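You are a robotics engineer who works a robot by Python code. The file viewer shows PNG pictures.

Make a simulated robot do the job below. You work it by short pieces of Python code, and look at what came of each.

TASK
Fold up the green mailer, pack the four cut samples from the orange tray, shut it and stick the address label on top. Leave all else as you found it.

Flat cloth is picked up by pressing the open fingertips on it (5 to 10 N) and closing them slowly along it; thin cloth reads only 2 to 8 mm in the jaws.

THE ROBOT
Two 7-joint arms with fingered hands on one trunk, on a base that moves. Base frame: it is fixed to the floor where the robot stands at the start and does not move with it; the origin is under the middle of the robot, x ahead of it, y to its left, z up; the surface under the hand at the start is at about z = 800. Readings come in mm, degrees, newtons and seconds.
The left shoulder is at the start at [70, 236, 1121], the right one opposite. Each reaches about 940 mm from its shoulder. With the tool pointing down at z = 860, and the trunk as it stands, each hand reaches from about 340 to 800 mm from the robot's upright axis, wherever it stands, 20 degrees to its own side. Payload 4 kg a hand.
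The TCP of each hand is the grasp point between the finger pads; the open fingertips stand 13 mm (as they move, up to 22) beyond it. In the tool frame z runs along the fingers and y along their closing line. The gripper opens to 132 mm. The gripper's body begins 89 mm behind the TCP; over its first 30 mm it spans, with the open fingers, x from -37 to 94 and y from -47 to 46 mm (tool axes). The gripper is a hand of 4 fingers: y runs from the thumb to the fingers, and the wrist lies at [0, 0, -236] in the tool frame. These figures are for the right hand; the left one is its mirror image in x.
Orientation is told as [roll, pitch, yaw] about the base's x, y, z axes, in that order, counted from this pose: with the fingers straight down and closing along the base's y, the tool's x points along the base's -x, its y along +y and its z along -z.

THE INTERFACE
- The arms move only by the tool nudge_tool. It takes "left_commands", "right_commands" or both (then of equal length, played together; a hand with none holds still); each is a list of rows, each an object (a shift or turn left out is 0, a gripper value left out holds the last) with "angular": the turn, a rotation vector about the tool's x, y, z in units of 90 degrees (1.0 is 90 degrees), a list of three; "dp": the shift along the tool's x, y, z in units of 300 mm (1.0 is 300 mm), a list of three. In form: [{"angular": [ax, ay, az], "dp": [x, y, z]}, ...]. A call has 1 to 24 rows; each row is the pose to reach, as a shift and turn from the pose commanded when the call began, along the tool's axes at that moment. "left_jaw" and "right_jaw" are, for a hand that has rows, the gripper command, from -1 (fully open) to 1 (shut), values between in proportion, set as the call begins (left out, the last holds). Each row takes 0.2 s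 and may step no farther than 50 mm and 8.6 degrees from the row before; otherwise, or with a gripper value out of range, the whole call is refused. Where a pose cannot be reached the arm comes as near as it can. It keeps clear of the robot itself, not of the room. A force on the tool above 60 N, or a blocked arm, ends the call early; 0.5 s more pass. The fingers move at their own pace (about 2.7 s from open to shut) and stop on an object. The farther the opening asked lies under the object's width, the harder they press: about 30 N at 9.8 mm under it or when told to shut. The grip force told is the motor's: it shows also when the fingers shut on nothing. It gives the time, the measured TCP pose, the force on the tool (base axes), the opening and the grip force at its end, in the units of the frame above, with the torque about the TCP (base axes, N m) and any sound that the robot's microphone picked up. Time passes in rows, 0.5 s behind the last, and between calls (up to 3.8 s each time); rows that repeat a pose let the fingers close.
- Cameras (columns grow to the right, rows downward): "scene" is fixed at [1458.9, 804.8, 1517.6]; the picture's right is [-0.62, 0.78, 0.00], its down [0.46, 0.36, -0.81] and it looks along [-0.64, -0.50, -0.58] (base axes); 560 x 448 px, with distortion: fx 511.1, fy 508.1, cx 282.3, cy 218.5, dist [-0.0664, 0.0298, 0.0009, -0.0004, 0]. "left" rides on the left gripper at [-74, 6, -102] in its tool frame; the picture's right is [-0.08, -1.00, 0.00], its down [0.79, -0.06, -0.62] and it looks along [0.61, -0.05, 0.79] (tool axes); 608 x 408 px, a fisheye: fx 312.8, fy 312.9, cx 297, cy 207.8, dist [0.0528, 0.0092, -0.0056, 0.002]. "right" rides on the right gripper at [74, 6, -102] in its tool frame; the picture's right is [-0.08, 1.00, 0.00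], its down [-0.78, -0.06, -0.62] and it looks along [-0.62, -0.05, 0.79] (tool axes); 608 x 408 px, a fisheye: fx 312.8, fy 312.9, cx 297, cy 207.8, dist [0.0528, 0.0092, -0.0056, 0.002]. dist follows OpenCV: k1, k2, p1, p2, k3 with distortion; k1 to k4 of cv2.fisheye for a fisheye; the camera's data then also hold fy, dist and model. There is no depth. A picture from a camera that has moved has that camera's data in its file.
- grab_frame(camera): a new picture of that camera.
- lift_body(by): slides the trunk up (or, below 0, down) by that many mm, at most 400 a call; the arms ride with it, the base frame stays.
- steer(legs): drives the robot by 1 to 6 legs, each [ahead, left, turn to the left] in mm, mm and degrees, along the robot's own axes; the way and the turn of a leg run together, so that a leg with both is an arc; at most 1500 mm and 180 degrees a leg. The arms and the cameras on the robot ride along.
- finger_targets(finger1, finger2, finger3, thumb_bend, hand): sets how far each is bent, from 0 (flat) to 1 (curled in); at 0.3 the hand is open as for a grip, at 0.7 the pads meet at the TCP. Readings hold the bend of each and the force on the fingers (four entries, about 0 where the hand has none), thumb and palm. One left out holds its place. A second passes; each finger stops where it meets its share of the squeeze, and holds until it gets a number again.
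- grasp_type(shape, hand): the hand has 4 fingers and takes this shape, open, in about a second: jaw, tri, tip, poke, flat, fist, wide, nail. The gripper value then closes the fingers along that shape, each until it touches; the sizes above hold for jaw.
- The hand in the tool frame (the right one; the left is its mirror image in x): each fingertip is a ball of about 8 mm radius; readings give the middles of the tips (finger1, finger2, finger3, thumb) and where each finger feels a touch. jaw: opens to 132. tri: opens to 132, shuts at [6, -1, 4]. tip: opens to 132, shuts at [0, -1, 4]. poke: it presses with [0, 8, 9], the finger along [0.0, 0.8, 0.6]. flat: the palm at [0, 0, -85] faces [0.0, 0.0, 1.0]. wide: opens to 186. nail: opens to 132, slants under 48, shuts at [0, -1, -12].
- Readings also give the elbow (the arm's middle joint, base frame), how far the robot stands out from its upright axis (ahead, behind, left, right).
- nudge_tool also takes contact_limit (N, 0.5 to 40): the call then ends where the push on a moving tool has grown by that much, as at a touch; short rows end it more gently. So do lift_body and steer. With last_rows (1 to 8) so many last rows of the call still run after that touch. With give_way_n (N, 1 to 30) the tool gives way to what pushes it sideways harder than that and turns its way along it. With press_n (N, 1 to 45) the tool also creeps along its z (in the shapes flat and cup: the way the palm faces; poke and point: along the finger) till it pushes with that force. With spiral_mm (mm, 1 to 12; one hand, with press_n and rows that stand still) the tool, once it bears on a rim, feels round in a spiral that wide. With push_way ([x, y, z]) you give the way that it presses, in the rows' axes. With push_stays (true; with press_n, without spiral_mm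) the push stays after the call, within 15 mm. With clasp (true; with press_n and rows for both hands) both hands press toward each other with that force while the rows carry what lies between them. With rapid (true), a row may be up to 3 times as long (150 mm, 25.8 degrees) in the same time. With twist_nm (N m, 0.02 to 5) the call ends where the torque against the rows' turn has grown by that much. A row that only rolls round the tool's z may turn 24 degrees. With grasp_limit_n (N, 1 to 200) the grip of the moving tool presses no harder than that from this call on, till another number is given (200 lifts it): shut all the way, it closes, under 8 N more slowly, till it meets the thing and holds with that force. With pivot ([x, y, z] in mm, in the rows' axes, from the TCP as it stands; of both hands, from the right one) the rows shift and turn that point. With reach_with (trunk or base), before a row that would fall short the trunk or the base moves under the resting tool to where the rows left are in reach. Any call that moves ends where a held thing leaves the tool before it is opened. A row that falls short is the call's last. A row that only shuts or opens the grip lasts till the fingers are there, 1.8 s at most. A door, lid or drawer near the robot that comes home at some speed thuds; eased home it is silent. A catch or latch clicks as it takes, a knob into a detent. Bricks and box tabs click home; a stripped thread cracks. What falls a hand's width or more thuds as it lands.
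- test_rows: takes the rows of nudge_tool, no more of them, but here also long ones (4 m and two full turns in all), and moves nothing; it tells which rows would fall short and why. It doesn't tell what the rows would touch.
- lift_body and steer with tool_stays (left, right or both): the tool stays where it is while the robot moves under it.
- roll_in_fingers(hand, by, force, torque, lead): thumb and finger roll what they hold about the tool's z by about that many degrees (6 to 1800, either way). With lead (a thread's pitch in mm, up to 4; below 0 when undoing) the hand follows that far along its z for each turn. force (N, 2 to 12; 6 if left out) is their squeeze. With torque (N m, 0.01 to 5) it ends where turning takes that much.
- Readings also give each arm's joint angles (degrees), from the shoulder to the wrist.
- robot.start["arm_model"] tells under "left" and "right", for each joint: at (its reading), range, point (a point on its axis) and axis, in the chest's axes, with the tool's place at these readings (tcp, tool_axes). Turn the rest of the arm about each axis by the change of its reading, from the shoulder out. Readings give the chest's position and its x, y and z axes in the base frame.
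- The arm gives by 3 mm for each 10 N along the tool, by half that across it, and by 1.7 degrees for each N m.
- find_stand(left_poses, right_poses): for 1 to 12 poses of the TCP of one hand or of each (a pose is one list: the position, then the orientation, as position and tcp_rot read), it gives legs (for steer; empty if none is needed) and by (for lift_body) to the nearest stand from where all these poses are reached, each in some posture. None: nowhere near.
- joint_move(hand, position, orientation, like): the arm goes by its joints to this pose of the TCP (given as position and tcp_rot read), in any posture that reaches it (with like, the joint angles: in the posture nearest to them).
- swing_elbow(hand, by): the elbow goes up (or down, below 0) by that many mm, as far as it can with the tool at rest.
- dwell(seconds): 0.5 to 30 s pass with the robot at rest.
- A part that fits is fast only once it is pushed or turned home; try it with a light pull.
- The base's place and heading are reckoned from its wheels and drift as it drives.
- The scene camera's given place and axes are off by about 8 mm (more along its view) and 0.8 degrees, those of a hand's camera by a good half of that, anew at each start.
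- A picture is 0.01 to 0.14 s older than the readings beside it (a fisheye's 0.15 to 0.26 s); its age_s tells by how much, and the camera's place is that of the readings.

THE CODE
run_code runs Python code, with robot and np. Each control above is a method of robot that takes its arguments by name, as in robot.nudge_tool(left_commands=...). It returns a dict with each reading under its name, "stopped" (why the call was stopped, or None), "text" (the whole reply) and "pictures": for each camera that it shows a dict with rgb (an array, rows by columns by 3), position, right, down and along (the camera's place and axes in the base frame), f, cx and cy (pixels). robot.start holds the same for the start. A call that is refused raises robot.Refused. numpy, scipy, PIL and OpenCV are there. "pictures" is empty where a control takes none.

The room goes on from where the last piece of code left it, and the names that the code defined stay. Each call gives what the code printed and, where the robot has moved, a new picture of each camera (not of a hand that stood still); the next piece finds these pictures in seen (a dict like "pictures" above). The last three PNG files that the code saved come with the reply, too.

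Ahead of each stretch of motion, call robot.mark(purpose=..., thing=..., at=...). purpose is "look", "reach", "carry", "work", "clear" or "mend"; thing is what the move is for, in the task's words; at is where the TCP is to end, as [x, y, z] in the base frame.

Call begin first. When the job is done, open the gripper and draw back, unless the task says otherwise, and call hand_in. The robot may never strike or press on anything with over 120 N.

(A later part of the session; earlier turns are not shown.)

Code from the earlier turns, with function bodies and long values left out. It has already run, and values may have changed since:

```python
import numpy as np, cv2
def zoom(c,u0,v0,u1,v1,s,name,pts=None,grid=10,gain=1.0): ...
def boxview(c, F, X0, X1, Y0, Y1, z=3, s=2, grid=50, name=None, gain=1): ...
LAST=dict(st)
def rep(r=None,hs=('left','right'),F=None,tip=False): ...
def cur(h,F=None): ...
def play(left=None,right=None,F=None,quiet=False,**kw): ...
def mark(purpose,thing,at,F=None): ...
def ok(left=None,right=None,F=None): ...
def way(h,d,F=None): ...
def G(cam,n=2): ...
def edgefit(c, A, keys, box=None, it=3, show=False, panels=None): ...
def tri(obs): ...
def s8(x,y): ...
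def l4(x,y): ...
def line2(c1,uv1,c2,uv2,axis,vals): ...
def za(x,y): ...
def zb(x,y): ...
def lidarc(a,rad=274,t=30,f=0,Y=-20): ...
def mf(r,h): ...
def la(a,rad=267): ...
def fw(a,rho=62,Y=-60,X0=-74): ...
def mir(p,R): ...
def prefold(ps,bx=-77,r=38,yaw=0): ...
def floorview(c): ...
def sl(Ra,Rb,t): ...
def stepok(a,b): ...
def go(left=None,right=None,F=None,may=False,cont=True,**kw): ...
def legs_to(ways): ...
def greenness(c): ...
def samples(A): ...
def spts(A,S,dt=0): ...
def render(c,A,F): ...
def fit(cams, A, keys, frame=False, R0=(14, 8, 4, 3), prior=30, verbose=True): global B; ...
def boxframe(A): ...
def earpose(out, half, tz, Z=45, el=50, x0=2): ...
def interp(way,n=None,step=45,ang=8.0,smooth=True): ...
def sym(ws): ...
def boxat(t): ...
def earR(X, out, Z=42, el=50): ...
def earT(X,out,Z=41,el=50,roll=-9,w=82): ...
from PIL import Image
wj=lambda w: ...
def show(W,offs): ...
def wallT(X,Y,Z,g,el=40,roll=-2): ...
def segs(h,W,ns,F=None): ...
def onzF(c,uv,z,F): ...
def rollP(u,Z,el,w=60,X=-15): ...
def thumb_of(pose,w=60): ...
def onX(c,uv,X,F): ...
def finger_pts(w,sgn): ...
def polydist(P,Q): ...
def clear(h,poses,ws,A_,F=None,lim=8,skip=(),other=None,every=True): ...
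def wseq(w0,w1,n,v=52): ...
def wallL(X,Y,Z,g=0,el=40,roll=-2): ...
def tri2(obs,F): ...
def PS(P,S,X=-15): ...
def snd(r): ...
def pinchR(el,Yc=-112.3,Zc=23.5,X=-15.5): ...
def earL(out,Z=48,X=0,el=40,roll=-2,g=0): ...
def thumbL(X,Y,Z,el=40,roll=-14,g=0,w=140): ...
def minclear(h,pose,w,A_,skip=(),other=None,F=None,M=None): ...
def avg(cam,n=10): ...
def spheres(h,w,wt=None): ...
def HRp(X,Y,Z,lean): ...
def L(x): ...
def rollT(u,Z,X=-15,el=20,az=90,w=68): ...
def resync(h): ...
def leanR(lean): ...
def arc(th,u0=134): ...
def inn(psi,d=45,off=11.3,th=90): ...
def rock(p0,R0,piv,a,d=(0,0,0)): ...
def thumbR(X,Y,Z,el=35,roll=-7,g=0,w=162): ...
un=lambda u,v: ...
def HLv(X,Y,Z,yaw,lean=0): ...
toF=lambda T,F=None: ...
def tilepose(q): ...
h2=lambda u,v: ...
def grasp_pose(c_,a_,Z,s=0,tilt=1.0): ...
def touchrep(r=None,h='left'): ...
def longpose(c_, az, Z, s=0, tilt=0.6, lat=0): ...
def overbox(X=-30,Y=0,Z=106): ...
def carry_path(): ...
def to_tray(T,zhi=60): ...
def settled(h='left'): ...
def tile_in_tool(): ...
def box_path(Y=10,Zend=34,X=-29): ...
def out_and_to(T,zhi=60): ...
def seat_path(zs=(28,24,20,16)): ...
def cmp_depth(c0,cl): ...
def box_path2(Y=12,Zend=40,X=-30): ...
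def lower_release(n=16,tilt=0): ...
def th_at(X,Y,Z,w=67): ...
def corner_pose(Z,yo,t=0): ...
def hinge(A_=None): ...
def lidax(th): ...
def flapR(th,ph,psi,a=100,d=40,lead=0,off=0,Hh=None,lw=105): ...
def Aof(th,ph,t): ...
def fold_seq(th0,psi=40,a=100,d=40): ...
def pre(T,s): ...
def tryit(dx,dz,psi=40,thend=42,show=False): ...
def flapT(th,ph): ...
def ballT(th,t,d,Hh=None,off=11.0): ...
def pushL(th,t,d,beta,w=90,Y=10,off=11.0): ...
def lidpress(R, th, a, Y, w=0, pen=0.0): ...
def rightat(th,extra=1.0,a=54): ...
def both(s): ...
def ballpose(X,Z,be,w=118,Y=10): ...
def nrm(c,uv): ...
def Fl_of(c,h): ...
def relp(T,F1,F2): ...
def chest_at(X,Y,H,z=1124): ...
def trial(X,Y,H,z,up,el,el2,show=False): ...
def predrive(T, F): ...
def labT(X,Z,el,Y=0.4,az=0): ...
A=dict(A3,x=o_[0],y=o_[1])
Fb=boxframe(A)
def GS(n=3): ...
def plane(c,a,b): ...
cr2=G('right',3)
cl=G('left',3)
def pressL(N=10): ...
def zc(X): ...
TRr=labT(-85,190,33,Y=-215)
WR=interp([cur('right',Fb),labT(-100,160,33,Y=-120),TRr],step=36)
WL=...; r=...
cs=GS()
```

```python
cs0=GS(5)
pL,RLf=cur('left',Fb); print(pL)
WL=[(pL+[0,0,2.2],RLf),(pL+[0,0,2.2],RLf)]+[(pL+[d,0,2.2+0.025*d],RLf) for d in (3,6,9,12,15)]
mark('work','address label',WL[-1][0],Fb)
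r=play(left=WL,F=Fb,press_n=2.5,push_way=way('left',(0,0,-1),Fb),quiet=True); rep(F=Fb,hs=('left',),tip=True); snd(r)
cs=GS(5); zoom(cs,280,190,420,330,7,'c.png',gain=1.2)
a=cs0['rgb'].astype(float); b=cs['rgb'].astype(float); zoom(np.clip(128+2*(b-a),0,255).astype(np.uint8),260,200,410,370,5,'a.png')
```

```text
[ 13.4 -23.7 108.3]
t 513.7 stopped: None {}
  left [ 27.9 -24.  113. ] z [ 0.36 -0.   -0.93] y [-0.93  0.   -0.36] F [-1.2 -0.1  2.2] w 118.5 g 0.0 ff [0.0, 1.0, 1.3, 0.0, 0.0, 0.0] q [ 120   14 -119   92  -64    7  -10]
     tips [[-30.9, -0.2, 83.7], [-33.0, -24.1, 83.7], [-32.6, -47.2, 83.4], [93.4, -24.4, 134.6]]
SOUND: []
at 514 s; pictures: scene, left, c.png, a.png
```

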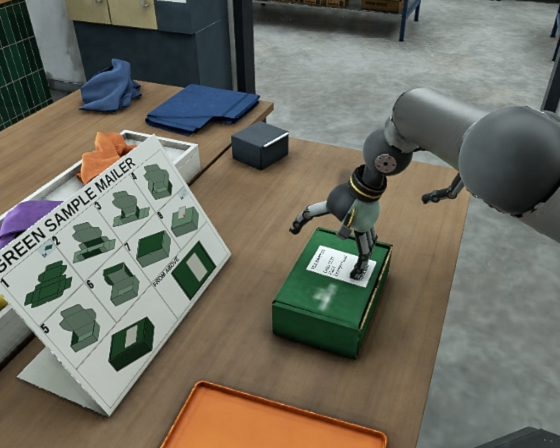

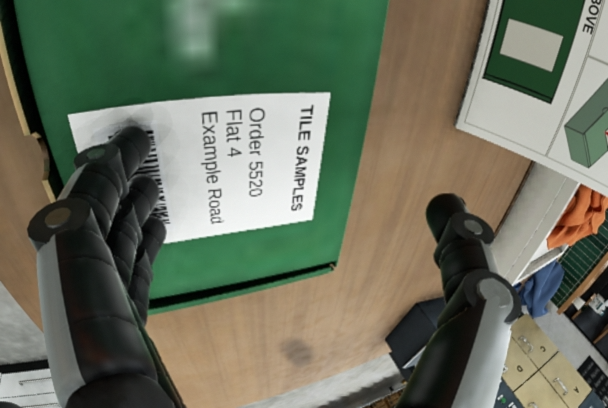

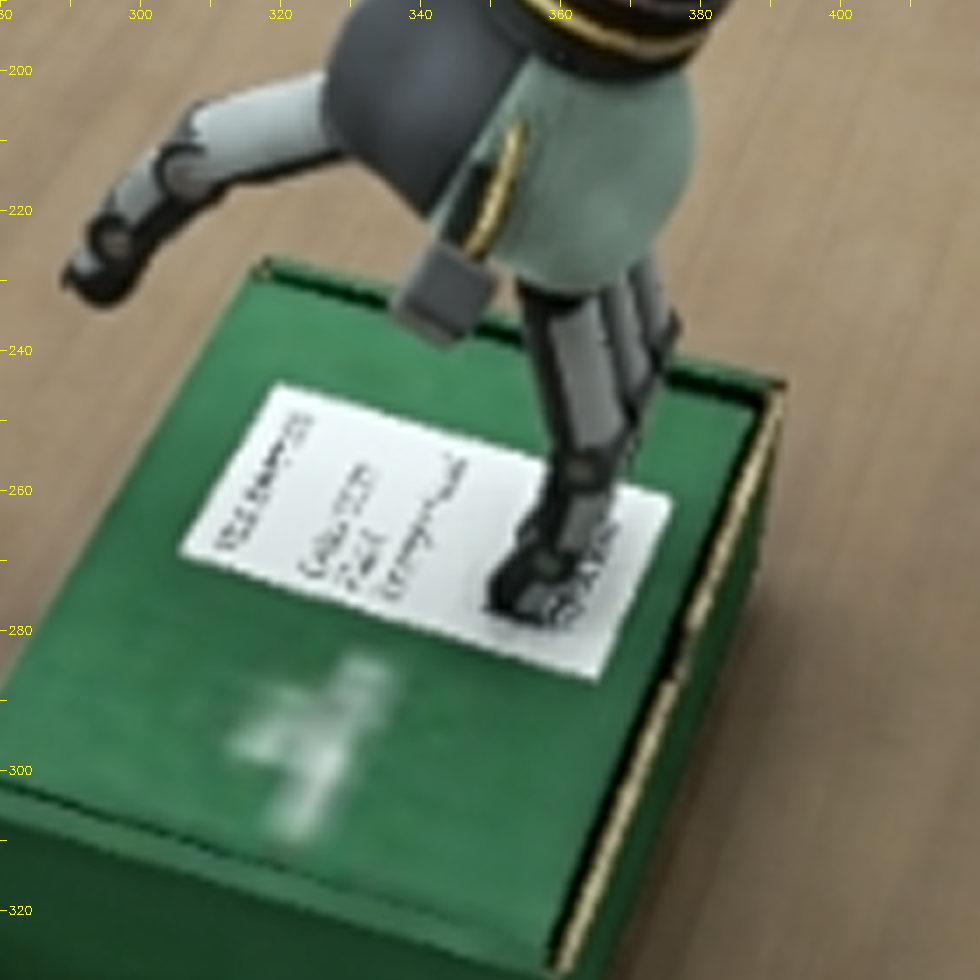

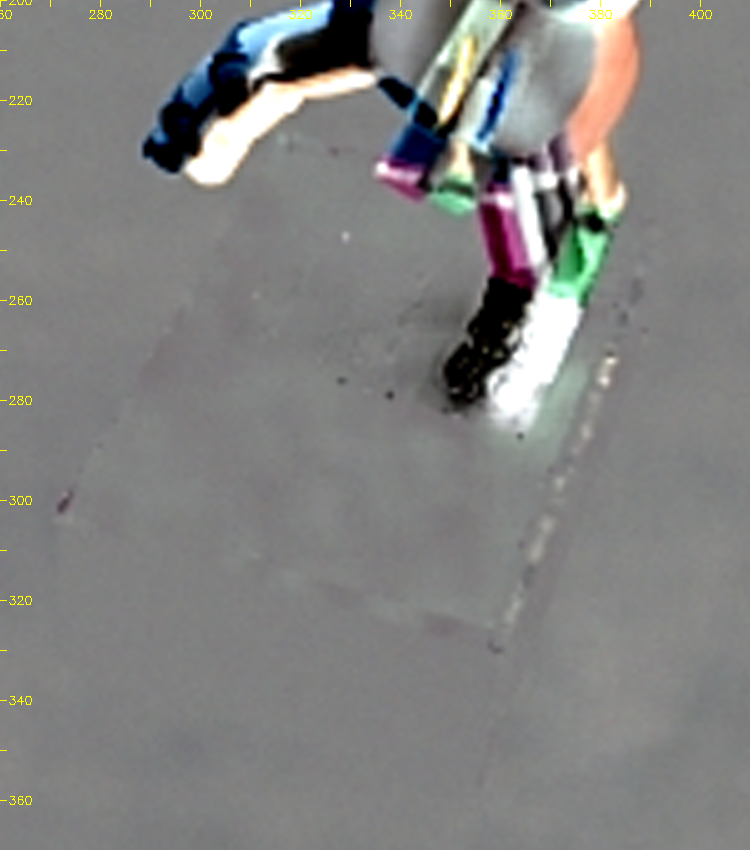

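```python
pL,RLf=cur('left',Fb)
WL=interp([(pL,RLf),(pL+[0,3,25],RLf),(pL+[-25,70,100],RLf),(pL+[-70,190,130],RLf)],step=42)
WL=[(pL+[0,0,9],RLf)]+WL
mark('clear','green mailer',WL[-1][0],Fb)
r=go(left=WL,F=Fb,quiet=True); rep(F=Fb); snd(r)
cs=GS(5); cl=G('left',3)
zoom(cs,260,200,410,370,6,'a.png',gain=1.3); boxview(cs,Fb,-110,110,-150,150,z=77,s=3,grid=20,name='b.png',gain=1.2)
s0=robot.start['pictures']['scene']['rgb']
Image.fromarray(np.hstack([s0,cs['rgb']])).resize((1680,672),Image.LANCZOS).save('c.png')
```

```text
t 516.3 stopped: None {}
  left [-42.6 166.6 243.4] z [ 0.37 -0.   -0.93] y [-0.93  0.   -0.37] F [ 0.2  0.3 -0.2] w 118.5 g 0.1 ff [0.1, 0.1, 0.0, 0.0, 0.0, 0.0] q [ 145   44 -123  113  -73   17  -22]
  right [ -86.3 -211.3  193.9] z [ 0.84 -0.   -0.55] y [0.55 0.   0.84] F [-0.8  0.5 -0.1] w 99.1 g 0.1 ff [0.0, 0.0, 0.1, 0.0, 0.0, 0.0] q [  28   21  -32  144    7 -107   30]
SOUND: []
at 516 s; pictures: scene, left, a.png, b.png, c.png
```

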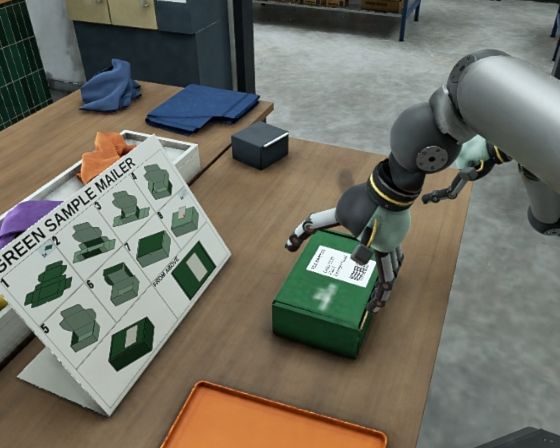

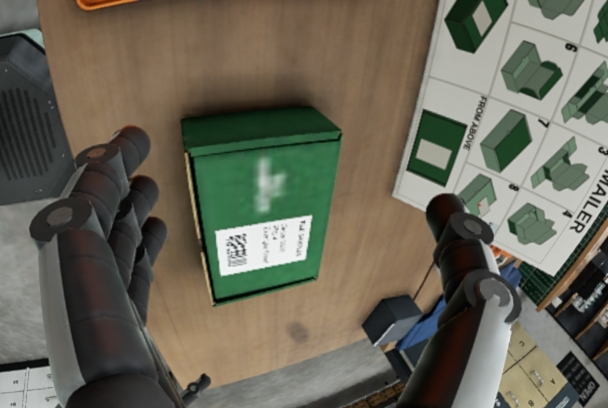

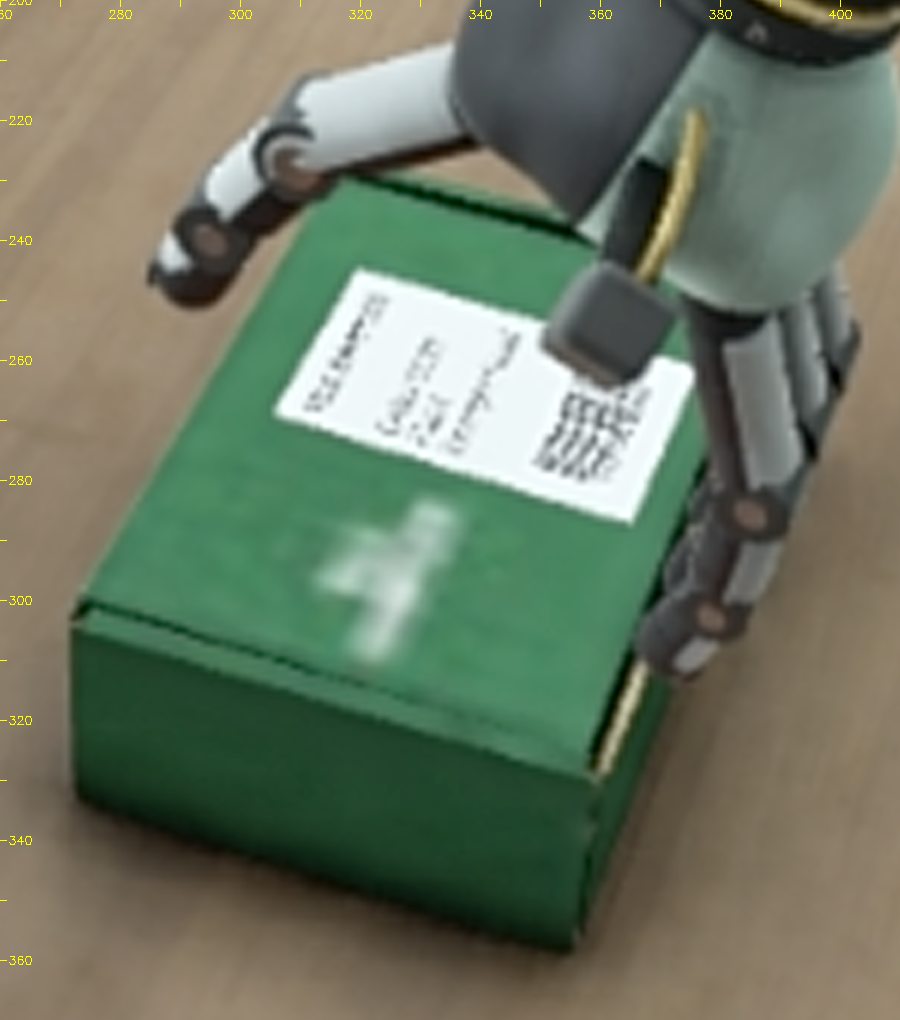

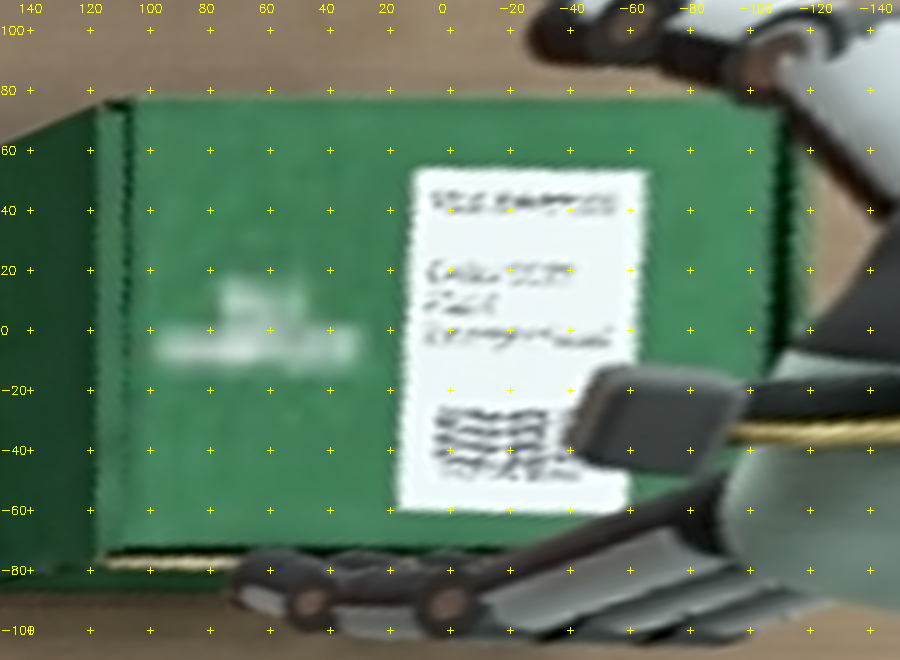

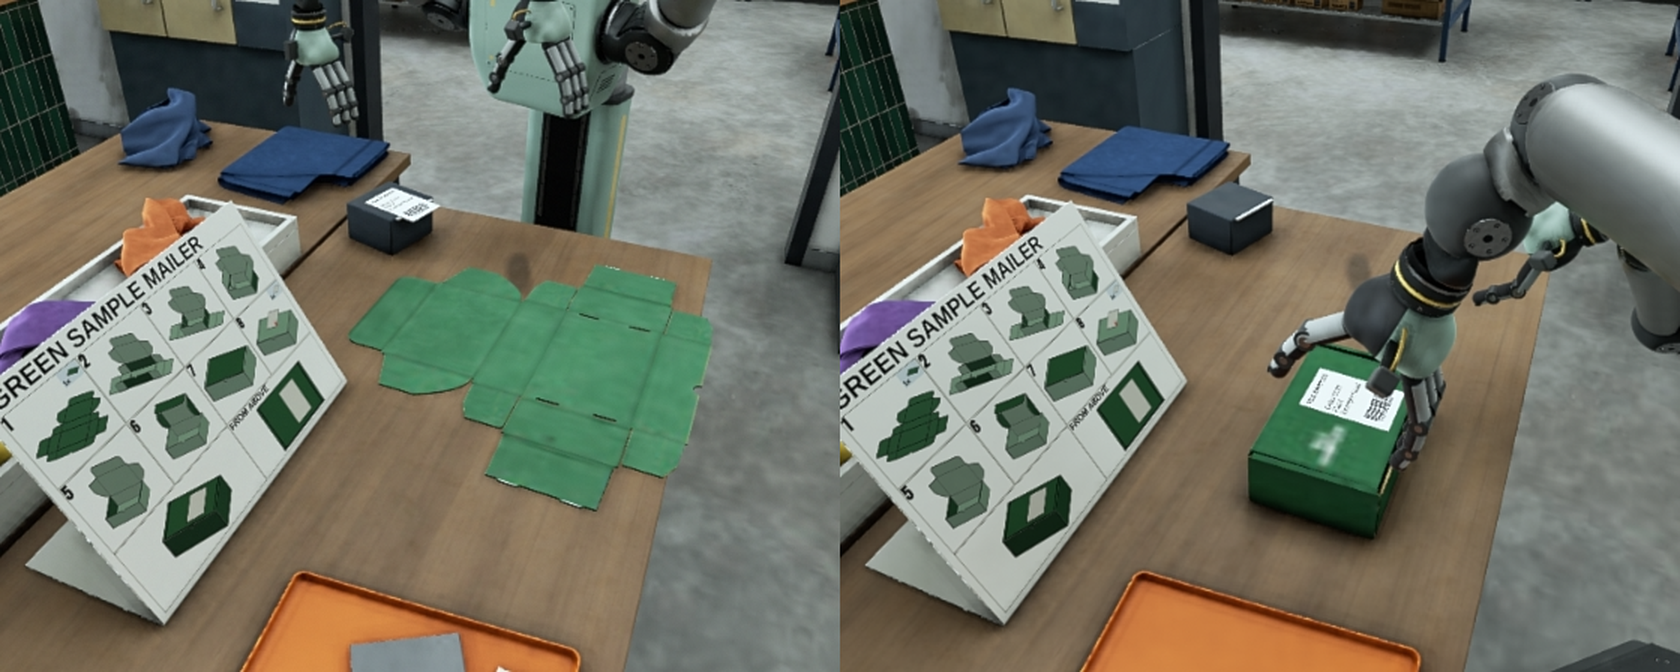

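Request:
hand_in()

```text
Handed in.
```

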